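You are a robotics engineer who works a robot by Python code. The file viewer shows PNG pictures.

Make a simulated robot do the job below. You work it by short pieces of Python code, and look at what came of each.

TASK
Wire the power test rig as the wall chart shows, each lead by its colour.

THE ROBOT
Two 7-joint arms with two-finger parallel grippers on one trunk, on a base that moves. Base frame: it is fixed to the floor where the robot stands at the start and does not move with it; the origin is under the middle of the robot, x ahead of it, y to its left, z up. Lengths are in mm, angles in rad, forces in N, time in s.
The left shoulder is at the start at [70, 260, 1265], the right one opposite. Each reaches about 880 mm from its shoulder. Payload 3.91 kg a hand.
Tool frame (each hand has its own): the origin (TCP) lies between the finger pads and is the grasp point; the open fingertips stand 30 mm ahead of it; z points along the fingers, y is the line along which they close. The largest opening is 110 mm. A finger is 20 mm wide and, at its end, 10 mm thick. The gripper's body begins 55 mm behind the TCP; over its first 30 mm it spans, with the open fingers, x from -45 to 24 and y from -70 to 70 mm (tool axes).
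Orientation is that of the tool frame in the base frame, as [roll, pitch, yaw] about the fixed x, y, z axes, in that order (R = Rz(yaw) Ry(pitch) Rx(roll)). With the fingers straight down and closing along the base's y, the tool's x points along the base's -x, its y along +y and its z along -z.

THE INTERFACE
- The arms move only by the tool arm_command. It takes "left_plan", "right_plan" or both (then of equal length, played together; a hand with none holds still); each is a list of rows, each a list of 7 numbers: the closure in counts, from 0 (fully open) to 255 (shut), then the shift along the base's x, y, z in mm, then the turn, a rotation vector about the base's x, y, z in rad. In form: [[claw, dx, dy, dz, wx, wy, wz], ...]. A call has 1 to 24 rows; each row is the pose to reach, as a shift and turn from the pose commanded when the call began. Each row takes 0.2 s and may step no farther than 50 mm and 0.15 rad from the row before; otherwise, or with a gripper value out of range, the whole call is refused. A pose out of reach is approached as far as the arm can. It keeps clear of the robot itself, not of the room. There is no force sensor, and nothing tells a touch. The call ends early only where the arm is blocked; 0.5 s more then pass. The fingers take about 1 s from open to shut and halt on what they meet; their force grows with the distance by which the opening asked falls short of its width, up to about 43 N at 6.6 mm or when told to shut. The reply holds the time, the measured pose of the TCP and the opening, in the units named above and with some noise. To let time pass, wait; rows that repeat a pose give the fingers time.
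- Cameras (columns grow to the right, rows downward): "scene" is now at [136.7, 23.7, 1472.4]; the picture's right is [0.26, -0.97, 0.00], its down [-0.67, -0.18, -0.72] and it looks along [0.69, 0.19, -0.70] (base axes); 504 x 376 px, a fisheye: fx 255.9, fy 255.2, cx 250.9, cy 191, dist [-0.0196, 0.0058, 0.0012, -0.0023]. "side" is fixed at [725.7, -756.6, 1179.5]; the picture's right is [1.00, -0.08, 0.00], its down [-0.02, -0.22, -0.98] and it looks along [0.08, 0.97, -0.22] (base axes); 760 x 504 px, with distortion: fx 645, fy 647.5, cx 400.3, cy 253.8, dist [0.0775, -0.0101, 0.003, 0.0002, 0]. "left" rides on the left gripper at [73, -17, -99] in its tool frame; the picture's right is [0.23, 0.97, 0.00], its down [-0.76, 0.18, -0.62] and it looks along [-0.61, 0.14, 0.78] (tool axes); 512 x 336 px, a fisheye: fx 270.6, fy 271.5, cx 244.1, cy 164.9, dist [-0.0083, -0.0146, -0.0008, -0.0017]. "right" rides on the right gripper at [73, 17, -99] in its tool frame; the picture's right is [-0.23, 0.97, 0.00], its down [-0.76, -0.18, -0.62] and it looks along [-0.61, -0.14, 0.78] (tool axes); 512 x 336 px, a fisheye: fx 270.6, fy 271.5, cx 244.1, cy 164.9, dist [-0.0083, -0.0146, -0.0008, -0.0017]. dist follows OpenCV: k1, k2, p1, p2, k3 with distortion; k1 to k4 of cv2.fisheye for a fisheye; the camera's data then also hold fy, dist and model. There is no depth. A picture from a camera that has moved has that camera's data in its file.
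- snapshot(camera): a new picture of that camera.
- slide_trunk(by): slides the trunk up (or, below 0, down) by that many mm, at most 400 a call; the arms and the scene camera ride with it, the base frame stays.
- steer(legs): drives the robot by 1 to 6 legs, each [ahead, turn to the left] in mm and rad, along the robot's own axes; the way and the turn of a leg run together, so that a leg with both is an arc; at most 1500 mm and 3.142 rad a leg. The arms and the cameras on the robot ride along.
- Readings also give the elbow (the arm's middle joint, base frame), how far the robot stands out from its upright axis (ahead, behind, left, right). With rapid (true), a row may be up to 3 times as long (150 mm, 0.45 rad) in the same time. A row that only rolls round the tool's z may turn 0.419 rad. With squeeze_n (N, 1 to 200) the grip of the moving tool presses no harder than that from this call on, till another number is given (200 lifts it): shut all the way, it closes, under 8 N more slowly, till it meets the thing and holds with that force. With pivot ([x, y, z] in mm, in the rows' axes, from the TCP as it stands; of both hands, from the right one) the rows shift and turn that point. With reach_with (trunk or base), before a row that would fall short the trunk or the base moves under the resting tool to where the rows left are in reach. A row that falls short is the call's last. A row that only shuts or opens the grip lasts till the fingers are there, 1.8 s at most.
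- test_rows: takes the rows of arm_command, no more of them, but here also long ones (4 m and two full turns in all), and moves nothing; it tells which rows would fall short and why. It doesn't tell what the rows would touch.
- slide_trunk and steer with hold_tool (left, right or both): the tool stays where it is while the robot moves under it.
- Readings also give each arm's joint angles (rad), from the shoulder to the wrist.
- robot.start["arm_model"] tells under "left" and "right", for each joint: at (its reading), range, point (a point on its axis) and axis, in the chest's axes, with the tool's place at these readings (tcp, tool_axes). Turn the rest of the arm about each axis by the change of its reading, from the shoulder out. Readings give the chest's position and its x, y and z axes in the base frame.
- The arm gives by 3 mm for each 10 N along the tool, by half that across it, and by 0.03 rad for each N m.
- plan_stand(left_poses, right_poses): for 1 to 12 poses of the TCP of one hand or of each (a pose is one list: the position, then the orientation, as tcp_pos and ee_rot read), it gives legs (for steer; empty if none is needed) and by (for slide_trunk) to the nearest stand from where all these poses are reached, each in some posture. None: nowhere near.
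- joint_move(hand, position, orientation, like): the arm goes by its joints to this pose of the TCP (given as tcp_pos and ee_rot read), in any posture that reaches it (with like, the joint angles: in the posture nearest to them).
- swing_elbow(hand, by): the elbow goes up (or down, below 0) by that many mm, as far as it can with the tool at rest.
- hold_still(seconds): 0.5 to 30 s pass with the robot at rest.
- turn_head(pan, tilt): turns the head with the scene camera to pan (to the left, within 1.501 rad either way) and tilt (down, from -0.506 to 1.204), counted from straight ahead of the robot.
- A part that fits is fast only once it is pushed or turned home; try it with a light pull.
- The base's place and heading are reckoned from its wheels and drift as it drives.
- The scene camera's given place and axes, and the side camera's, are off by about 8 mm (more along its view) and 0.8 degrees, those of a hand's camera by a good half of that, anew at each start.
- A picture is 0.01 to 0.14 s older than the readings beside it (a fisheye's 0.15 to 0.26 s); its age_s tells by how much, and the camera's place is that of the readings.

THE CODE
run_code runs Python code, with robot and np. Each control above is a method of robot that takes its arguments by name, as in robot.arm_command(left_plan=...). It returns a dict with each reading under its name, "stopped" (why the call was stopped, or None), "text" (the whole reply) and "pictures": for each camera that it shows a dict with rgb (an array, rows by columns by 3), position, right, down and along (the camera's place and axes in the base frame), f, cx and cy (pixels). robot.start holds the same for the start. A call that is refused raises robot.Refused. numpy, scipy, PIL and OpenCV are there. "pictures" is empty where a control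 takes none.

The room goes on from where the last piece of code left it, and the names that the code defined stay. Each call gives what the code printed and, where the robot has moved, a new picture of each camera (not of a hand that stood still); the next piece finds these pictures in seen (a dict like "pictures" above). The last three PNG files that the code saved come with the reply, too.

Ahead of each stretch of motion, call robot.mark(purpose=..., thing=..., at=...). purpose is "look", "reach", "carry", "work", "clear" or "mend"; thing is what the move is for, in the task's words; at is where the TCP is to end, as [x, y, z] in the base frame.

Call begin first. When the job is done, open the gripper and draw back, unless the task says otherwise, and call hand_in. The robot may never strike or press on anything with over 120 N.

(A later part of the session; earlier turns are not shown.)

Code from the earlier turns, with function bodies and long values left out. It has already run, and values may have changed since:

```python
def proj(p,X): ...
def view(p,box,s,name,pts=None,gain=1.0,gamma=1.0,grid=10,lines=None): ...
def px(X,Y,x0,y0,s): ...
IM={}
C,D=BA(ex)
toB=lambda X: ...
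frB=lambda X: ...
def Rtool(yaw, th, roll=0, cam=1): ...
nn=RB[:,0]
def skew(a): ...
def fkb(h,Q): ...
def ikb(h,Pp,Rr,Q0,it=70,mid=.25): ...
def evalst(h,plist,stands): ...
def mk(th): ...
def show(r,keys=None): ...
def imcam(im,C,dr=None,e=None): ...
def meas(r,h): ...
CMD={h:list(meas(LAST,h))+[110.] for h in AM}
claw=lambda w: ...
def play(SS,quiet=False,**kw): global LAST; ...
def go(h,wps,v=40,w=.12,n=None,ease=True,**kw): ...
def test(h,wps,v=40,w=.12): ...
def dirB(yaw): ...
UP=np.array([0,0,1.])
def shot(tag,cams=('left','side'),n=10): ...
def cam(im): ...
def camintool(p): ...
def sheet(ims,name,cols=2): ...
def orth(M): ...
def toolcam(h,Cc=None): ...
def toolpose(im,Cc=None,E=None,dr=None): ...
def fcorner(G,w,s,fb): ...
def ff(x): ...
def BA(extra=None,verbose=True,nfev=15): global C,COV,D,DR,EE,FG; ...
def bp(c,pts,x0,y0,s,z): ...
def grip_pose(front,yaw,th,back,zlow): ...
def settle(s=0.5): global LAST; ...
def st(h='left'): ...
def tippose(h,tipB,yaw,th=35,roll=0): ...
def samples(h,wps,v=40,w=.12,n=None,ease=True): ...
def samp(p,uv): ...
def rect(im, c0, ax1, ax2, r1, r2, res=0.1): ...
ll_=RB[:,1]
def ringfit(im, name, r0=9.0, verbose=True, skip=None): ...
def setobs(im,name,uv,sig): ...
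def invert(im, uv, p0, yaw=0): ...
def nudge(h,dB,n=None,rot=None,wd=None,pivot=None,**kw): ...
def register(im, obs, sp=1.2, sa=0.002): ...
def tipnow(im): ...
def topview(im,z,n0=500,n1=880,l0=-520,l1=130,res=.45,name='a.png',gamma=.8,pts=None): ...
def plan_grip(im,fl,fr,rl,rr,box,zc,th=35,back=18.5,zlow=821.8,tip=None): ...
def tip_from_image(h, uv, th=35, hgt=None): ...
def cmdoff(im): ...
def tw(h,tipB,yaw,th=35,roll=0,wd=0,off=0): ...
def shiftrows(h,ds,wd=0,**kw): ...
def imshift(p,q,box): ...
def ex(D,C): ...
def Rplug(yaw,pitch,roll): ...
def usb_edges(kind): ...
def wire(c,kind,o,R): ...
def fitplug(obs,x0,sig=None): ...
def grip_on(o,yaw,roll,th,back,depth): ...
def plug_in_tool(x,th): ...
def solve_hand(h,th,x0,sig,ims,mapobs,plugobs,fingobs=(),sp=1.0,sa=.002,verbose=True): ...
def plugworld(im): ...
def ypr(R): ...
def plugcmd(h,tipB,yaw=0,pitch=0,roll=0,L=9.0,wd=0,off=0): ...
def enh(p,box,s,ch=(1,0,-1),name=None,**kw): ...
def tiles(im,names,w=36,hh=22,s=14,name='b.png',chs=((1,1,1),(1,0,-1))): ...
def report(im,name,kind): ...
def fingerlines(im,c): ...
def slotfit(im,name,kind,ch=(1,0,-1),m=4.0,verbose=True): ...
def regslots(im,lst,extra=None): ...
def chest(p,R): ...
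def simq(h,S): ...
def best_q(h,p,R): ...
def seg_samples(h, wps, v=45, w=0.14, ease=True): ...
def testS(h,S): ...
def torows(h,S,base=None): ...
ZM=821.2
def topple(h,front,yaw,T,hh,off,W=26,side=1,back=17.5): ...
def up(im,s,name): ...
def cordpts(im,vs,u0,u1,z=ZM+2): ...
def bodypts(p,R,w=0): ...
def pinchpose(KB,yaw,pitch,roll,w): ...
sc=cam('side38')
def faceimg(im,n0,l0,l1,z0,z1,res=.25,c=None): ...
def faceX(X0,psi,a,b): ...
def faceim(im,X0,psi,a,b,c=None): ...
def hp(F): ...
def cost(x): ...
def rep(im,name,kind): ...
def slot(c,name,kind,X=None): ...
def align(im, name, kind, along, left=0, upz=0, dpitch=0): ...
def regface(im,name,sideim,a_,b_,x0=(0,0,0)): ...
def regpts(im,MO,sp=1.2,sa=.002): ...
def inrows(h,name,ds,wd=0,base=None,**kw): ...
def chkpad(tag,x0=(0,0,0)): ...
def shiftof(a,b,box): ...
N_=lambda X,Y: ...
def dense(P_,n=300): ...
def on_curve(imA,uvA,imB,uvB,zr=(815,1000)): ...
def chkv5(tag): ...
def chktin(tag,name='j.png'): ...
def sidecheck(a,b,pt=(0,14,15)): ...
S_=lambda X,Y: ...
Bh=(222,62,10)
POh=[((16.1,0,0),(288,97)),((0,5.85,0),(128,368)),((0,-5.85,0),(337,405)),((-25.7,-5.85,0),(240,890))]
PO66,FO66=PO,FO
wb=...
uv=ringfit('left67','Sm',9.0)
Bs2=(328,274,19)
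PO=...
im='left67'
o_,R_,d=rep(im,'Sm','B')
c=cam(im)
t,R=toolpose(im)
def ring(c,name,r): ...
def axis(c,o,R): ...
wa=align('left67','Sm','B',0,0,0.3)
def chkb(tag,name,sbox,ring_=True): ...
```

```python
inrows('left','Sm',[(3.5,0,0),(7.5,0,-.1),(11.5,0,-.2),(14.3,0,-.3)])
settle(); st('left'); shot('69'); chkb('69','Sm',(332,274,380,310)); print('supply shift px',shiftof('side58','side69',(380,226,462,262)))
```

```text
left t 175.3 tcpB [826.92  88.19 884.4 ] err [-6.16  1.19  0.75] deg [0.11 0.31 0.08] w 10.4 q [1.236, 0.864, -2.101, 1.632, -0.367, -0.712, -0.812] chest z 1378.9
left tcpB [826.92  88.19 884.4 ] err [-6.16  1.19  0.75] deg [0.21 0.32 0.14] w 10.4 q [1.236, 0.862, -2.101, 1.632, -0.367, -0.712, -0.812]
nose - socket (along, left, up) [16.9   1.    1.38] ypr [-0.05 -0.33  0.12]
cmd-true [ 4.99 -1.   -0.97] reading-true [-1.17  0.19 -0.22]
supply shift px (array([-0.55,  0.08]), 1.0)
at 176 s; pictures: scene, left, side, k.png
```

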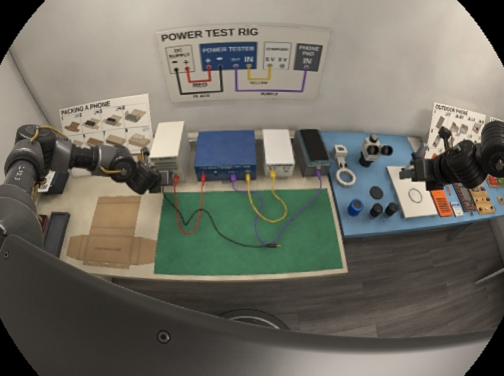

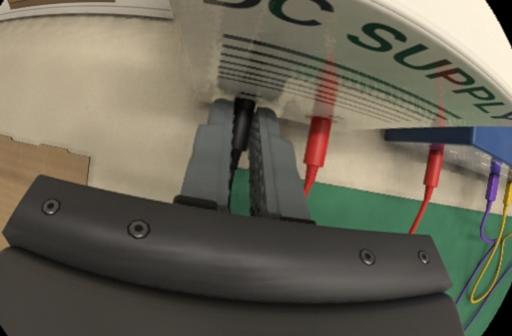

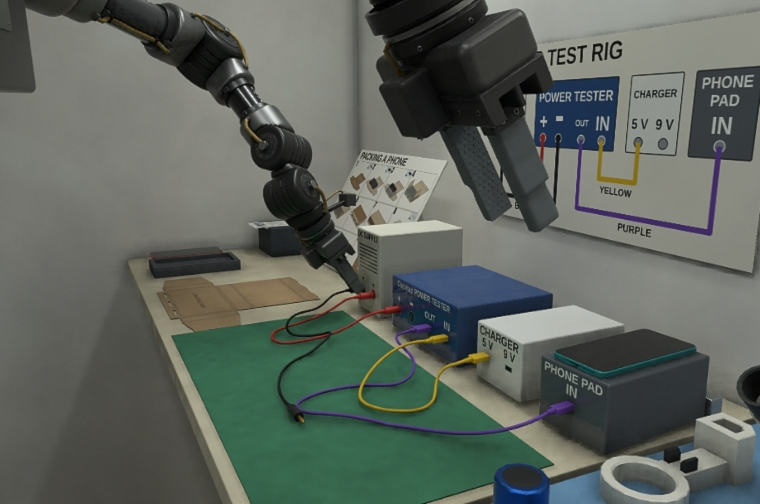

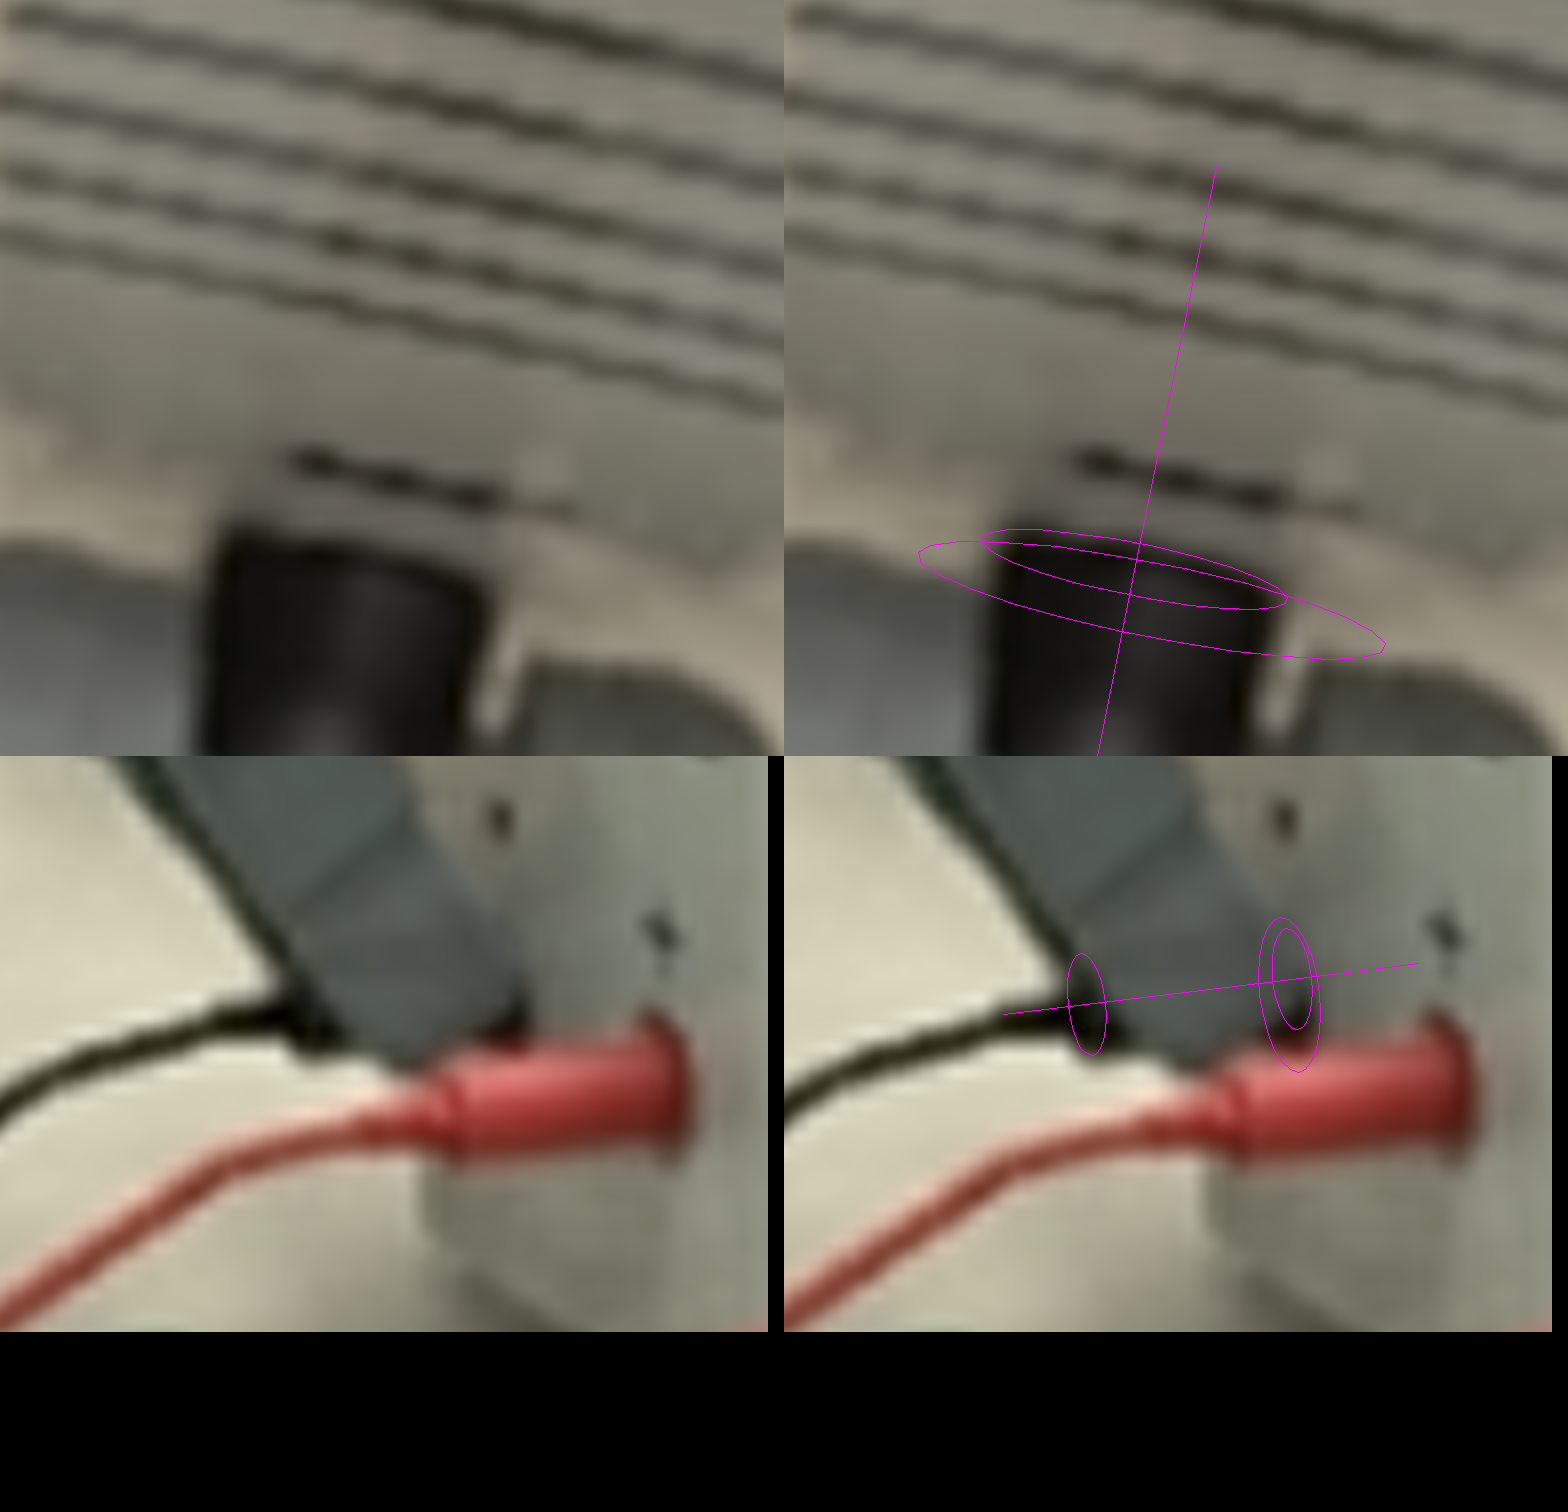

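```python
inrows('left','Sm',[(-3,0,.2),(-5.5,0,.4),(-6.4,0,.5)])
settle(); st('left'); shot('70',cams=('left','side','scene')); chkb('70','Sm',(332,274,380,310))
print('plus mark shift',shiftof('side67','side70',(368,280,380,290)))
topview('left66',ZM+5,560,680,-330,-210,.13,'a.png'); view(IM['side70'][1],(255,280,380,435),7,'b.png',grid=0,gamma=.8)
```

```text
left t 176.5 tcpB [826.75  88.05 884.1 ] err [ 0.07  1.04 -0.05] deg [ 0.21 -0.14  0.37] w 10.4 q [1.232, 0.866, -2.103, 1.641, -0.356, -0.73, -0.815] chest z 1379.0
left tcpB [826.75  88.05 884.1 ] err [ 0.07  1.04 -0.05] deg [ 0.21 -0.14  0.37] w 10.4 q [1.23, 0.866, -2.103, 1.641, -0.354, -0.73, -0.815]
nose - socket (along, left, up) [16.57  0.77 -0.21] ypr [0.02 0.28 0.09]
cmd-true [-0.82 -0.73  1.58] reading-true [-0.75  0.31  1.53]
plus mark shift (array([ 0.3 , -0.09]), 0.874)
at 177 s; pictures: scene, side, k.png, a.png, b.png
```

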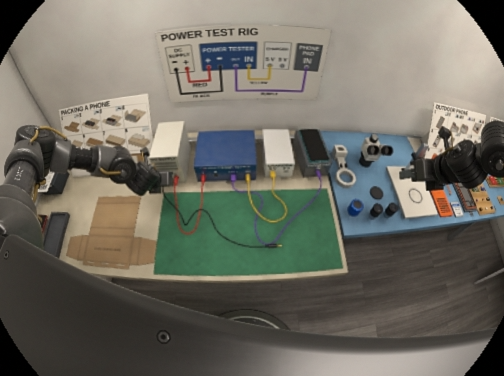

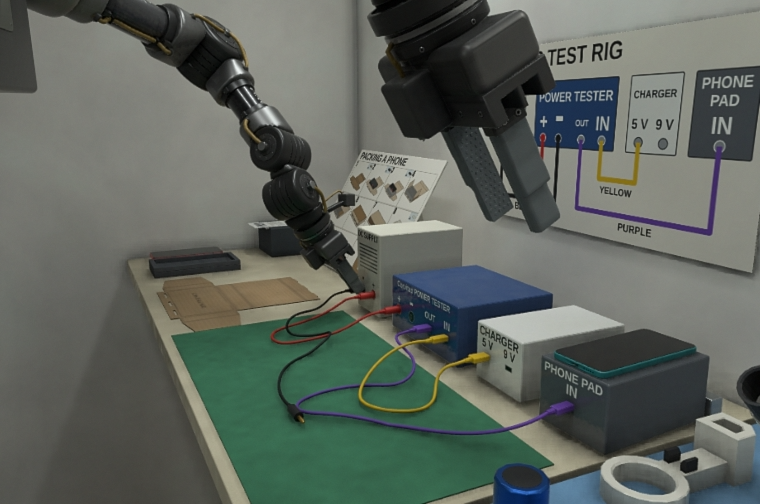

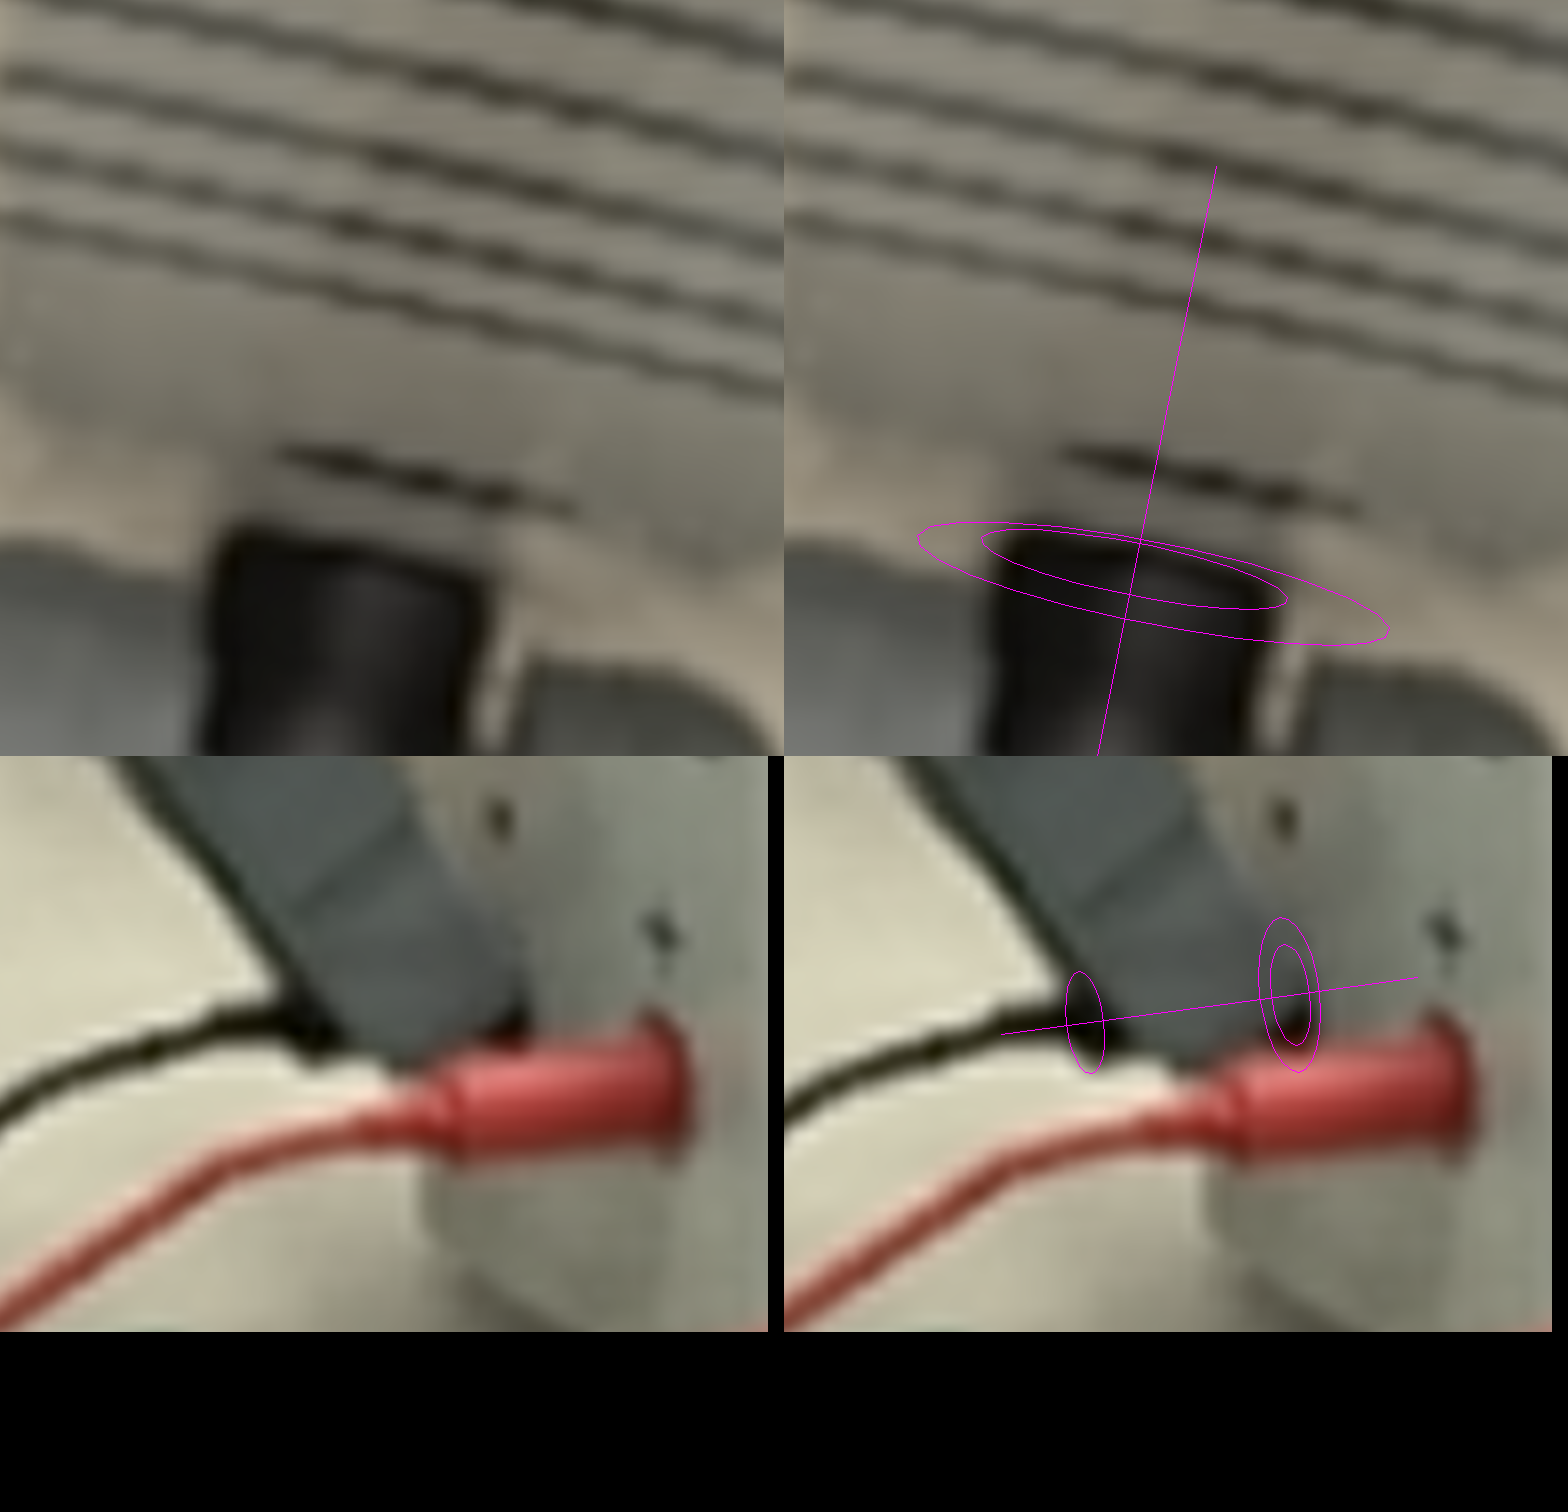

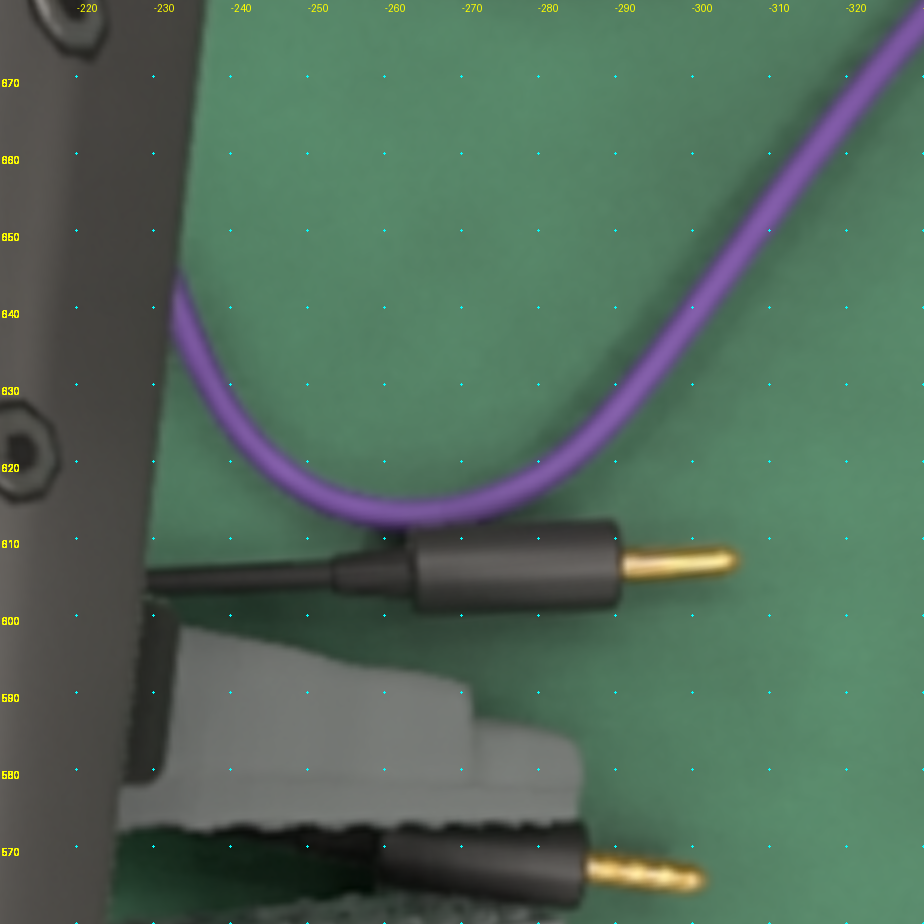

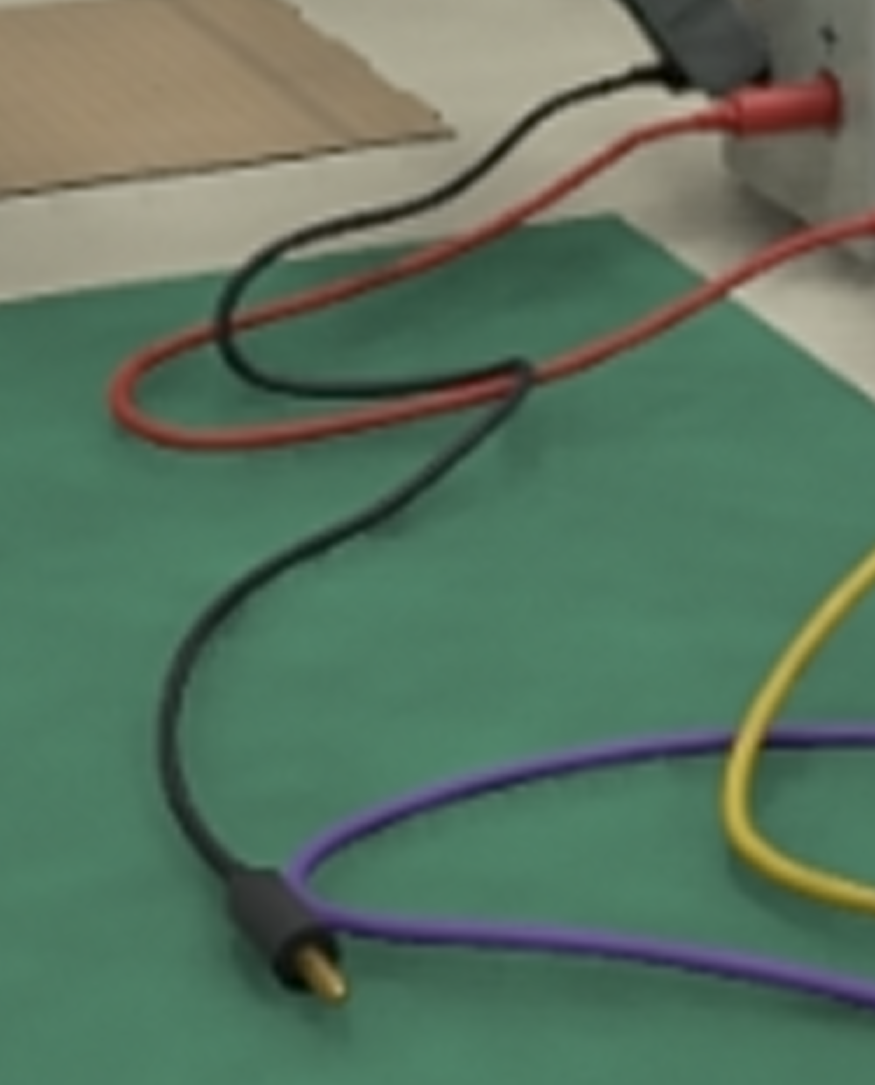

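```python
pk,Rk=grip_pose(frB([606.3,-290.3,826.8]),-88.5,35,18.7,822.3)
p,R,_=CMD['left']; p=p+1.2*nn
fw=dirB(-88.5)
wk=[(p-35*R[:,2],R,24),(frB([735,-10,945]),Rtool(-25,35),22),(frB([640,-220,925]),Rtool(-75,35),20),(pk+30*fw+frB([0,0,20]),Rk,19)]
r=test('left',wk+[(pk+30*fw,Rk,19),(pk,Rk,19)],42,.13)
if 'every row' in r['text']:
    robot.mark(purpose='clear',thing='black lead, first plug',at=wk[0][0].round(0).tolist())
    play({'left':[(p,R,0),(p,R,24)]})
    robot.mark(purpose='reach',thing='black lead, second plug',at=pk.round(0).tolist())
    go('left',wk,v=42,w=.135); settle(); st('left')
    shot('71'); c=cam('left71')
    sheet([view(IM['left71'][1],(170,80,300,215),7,None,grid=0,gamma=.7),view(IM['side71'][1],(340,276,384,308),20,None,grid=0,gain=1.3,gamma=.8)],'a.png')
```

```text
18 every row is in reach
left t 177.9 tcpB [826.61  85.84 883.9 ] err [-1.27 -1.17 -0.25] deg [ 0.25 -0.26 -0.11] w 24.7 q [1.232, 0.866, -2.105, 1.639, -0.347, -0.724, -0.826] chest z 1379.2
left t 181.8 tcpB [ 604.34 -291.56  873.4 ] err [-2.03  1.26  1.6 ] deg [-0.   -0.12  0.04] w 19.7 q [1.194, 0.241, -2.173, 1.693, -0.241, -0.419, -1.752] chest z 1377.4
left tcpB [ 604.52 -291.63  873.6 ] err [-1.84  1.18  1.8 ] deg [-0.   -0.12  0.04] w 19.7 q [1.196, 0.241, -2.173, 1.693, -0.241, -0.419, -1.752]
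at 182 s; pictures: scene, left, side, a.png
```

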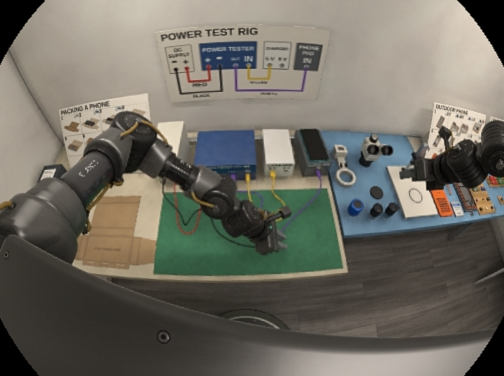

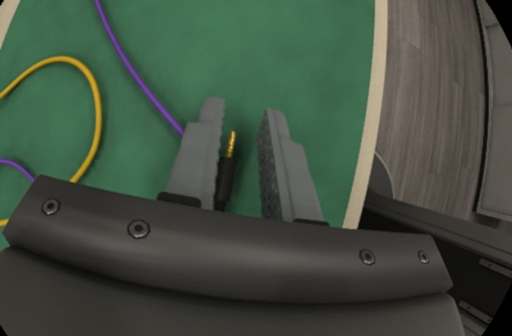

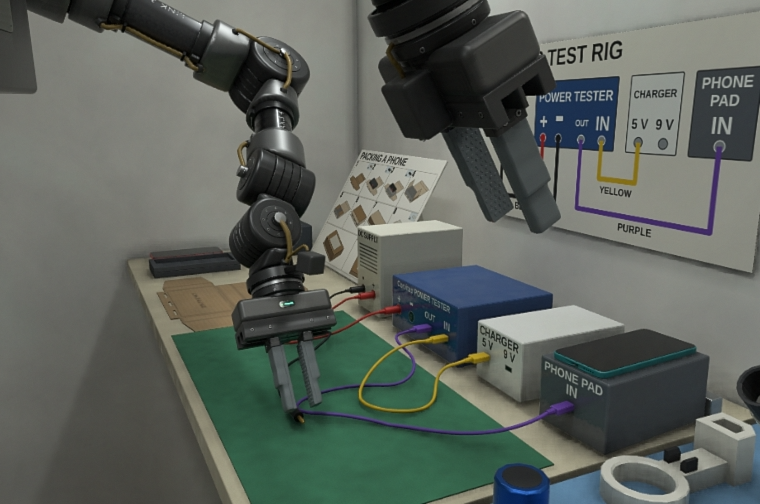

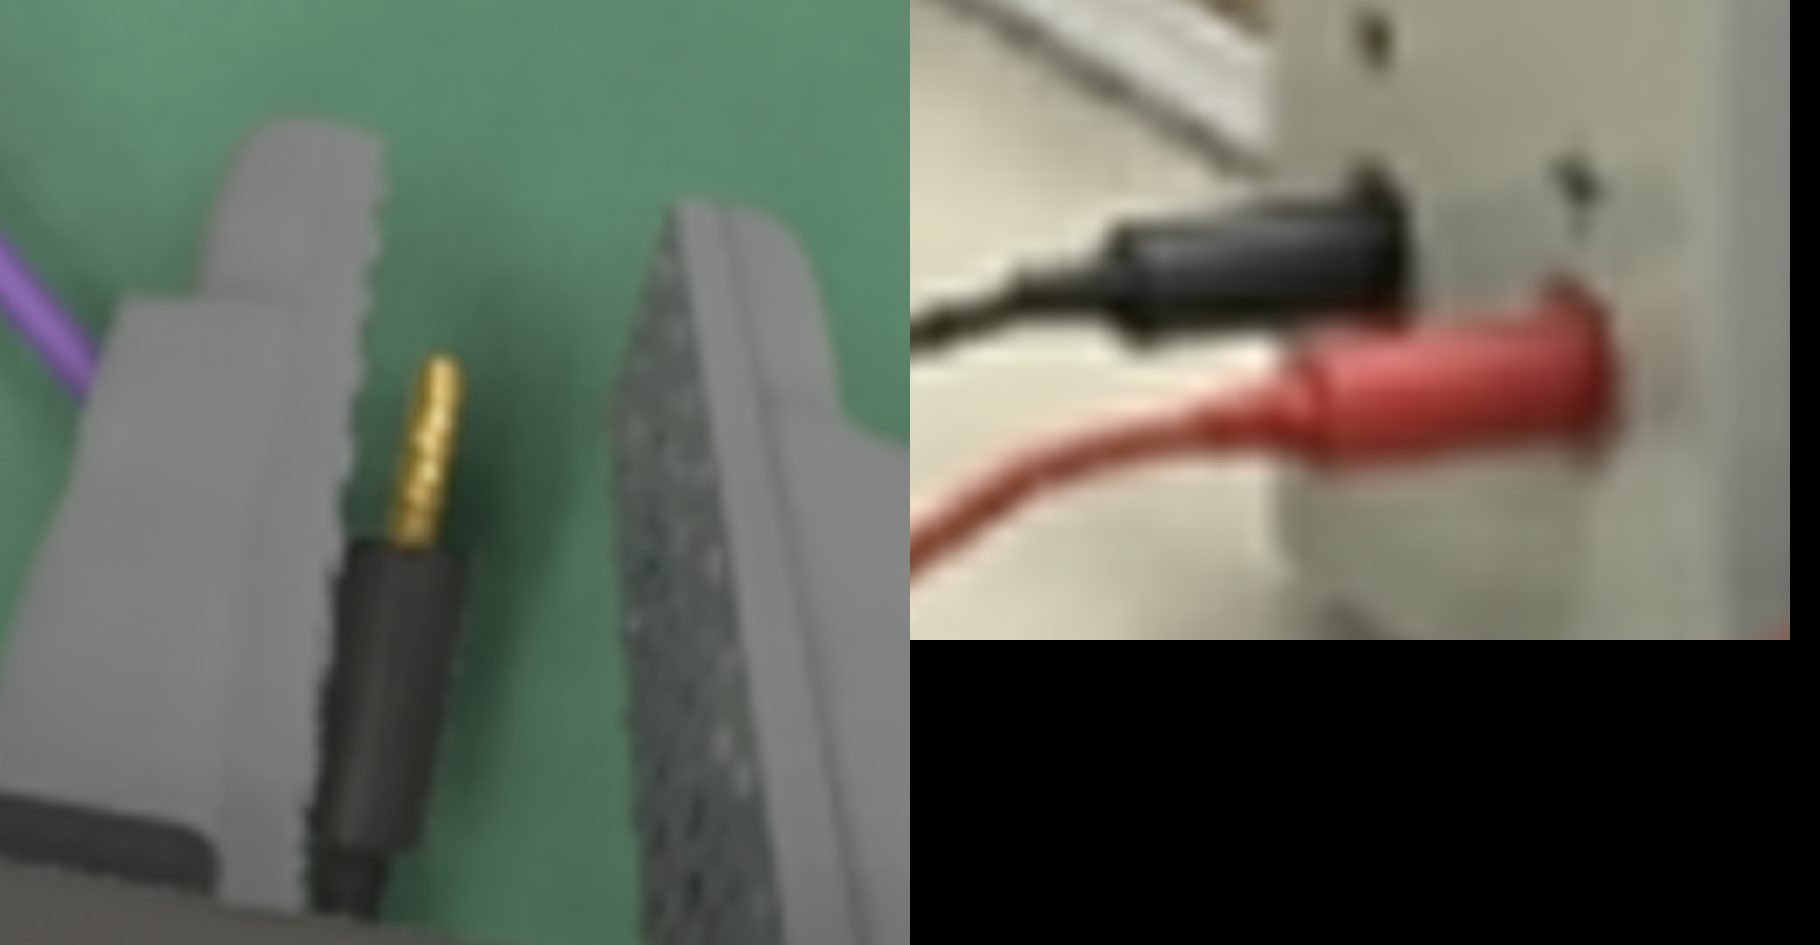

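```python
pg,Rg=plan_grip('left71',(346,535),(472,560),(297,830),(417,857),(170,80,7),827.0,zlow=823.6)
print(toB(pg-CMD['left'][0]))
fw=Rg@np.array([1,0,0.]); fw[2]=0; fw/=np.linalg.norm(fw)
S=[(pg+a*fw+z*UP,Rg,19.5) for a,z in [(30,13),(30,4),(28,.6),(21,.3),(13,.2),(5,0),(0,0)]]
play({'left':S}); settle(); st('left'); shot('72')
sheet([view(IM['left72'][1],(170,55,300,190),7,None,grid=0,gamma=.7),view(IM['side72'][1],(275,385,335,430),16,None,grid=0,gain=1.3,gamma=.8)],'a.png')
```

```text
front [ 607.54 -288.61  827.  ] yaw -88.16054365606477 len 26.064982111531936 width 11.063942972901666 10.75242031656288
cmd - true [ 0.08  0.6  -1.36]
[  0.38  32.08 -20.06]
left t 184.2 tcpB [ 604.59 -262.61  851.8 ] err [-2.15 -1.87  0.06] deg [-0.06 -0.03 -0.31] w 19.7 q [1.126, 0.323, -2.15, 1.688, -0.209, -0.405, -1.868] chest z 1378.7
left tcpB [ 604.58 -262.38  851.8 ] err [-2.17 -1.65  0.06] deg [-0.06 -0.03 -0.2 ] w 19.7 q [1.126, 0.323, -2.15, 1.688, -0.209, -0.407, -1.868]
at 185 s; pictures: scene, left, side, a.png
```

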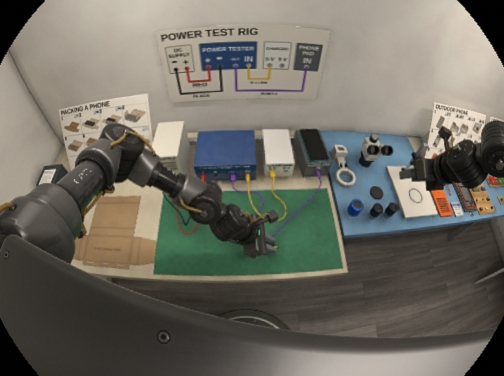

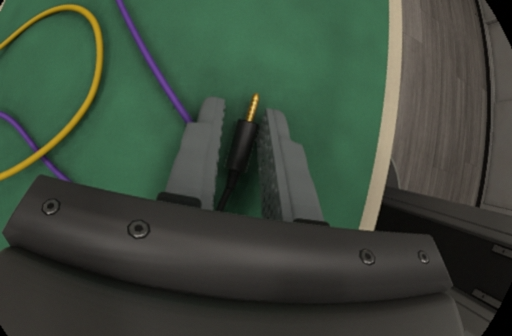

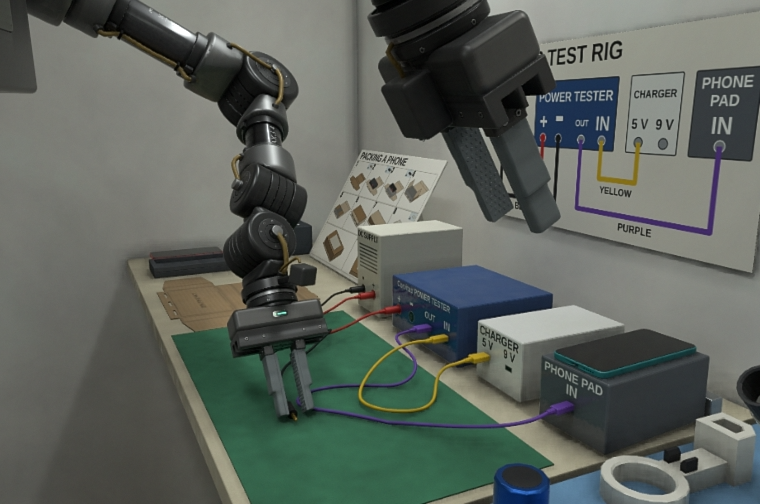

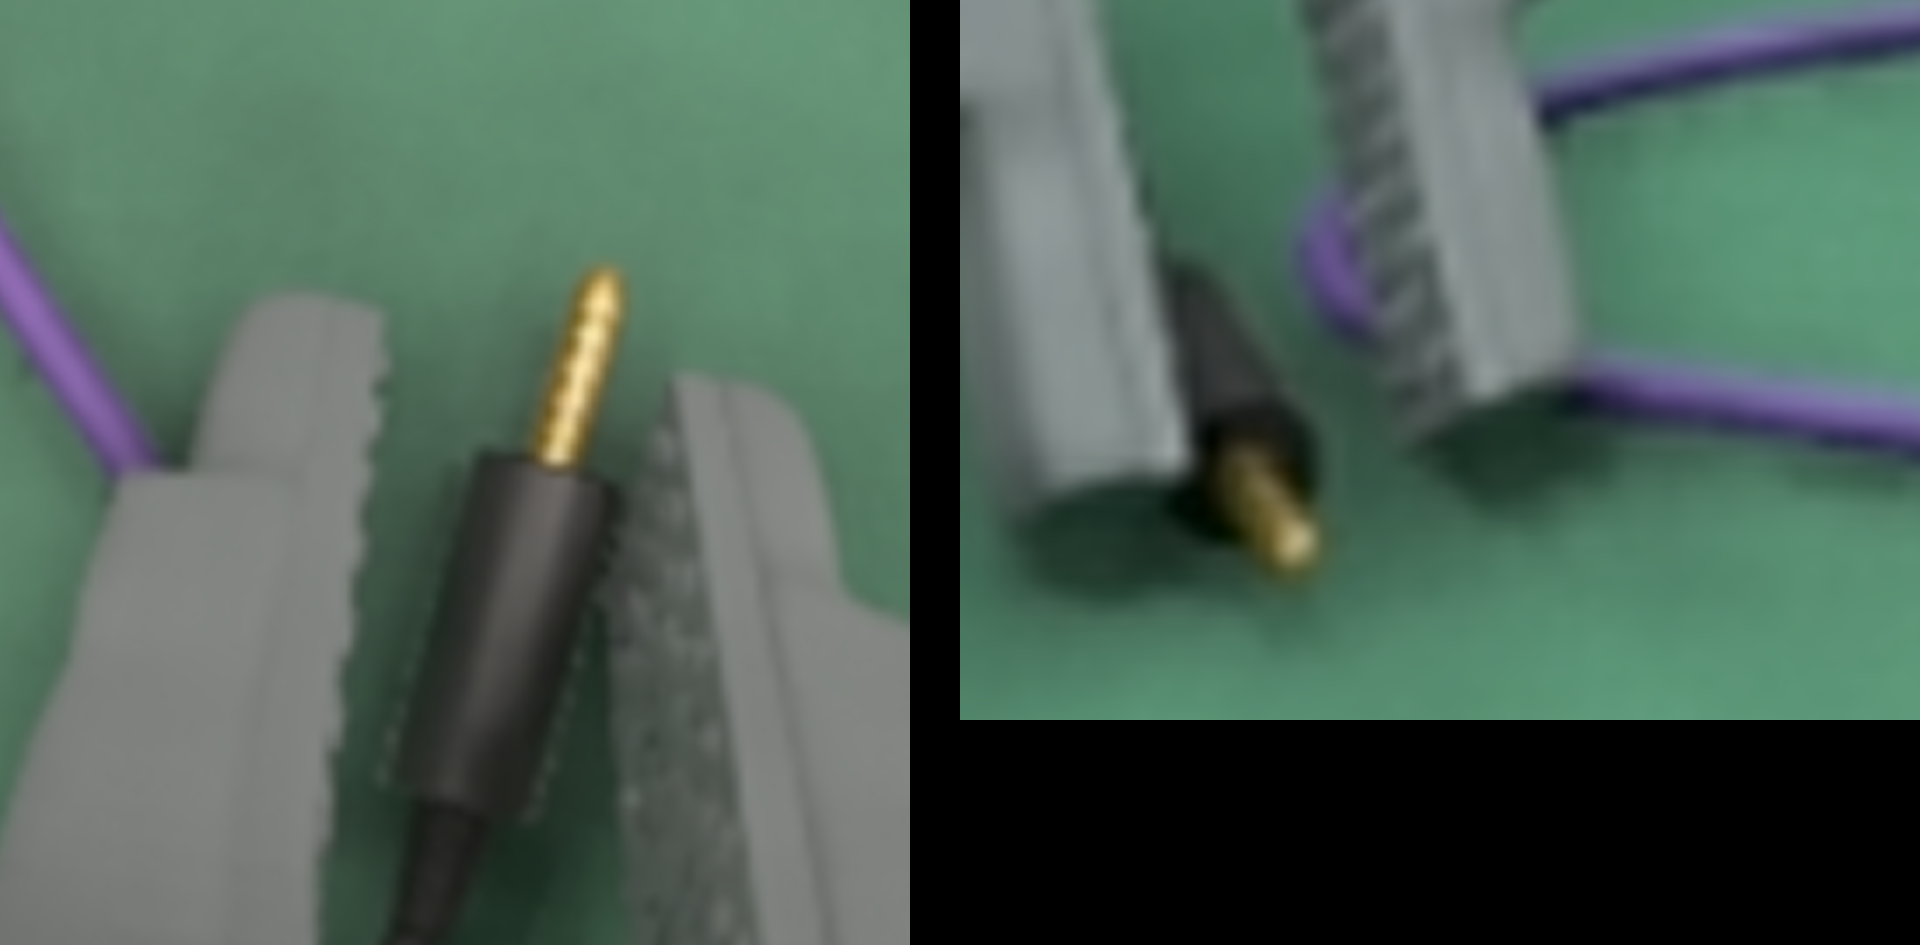

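```python
pg,Rg=plan_grip('left72',(478,448),(625,486),(388,785),(530,825),(170,55,7),827.0,zlow=823.2)
print(toB(pg-CMD['left'][0]))
go('left',[(pg,Rg,19.5)],n=3); settle(); st('left'); shot('73')
view(IM['left73'][1],(190,55,300,190),7,'a.png',grid=0,gamma=.7)
```

```text
front [ 602.1 -279.7  827. ] yaw -93.15519577658478 len 26.34603216057759 width 11.530934310807806 11.170938839272017
cmd - true [ 1.13  2.12 -0.11]
[-2.01 10.4   0.85]
left t 185.8 tcpB [ 603.41 -250.68  852.8 ] err [-1.32 -0.35  0.21] deg [-0.07 -0.07  0.02] w 19.7 q [1.143, 0.342, -2.171, 1.693, -0.208, -0.339, -1.932] chest z 1378.7
left tcpB [ 603.34 -250.86  852.7 ] err [-1.39 -0.53  0.11] deg [-0.06  0.03 -0.05] w 19.7 q [1.143, 0.342, -2.171, 1.693, -0.208, -0.34, -1.932]
at 186 s; pictures: scene, left, side, a.png
```

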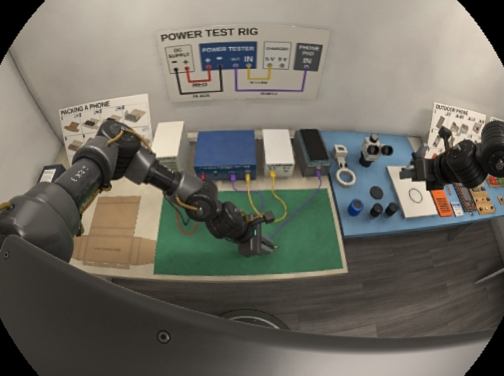

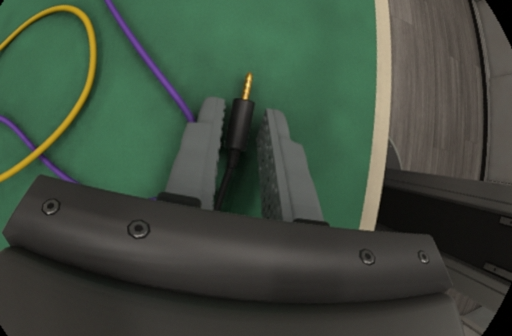

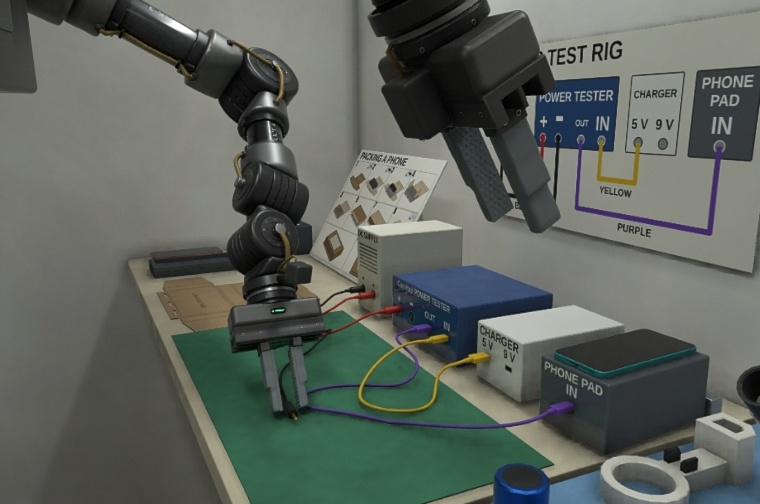

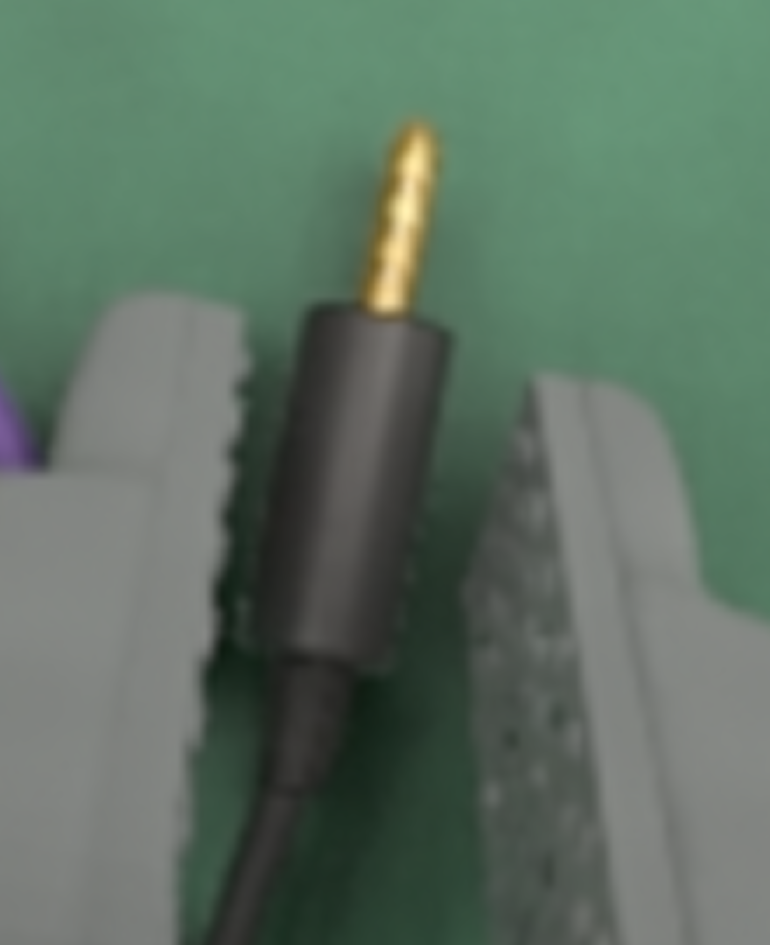

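```python
pg2=pg+frB([.7,.3,0])
r=play({'left':[(pg2,Rg,16),(pg2,Rg,0)]})
shot('74')
sheet([view(IM['left74'][1],(222,62,272,160),10,None,grid=0,gamma=.7),view(IM['side74'][1],(274,394,310,430),26,None,grid=0,gain=1.4,gamma=.8)],'a.png')
```

```text
left t 187.1 tcpB [ 604.03 -250.5   852.4 ] err [-1.4  -0.46 -0.19] deg [-0.06  0.03 -0.05] w 10.6 q [1.143, 0.342, -2.171, 1.689, -0.208, -0.337, -1.934] chest z 1378.7
at 187 s; pictures: scene, left, side, a.png
```

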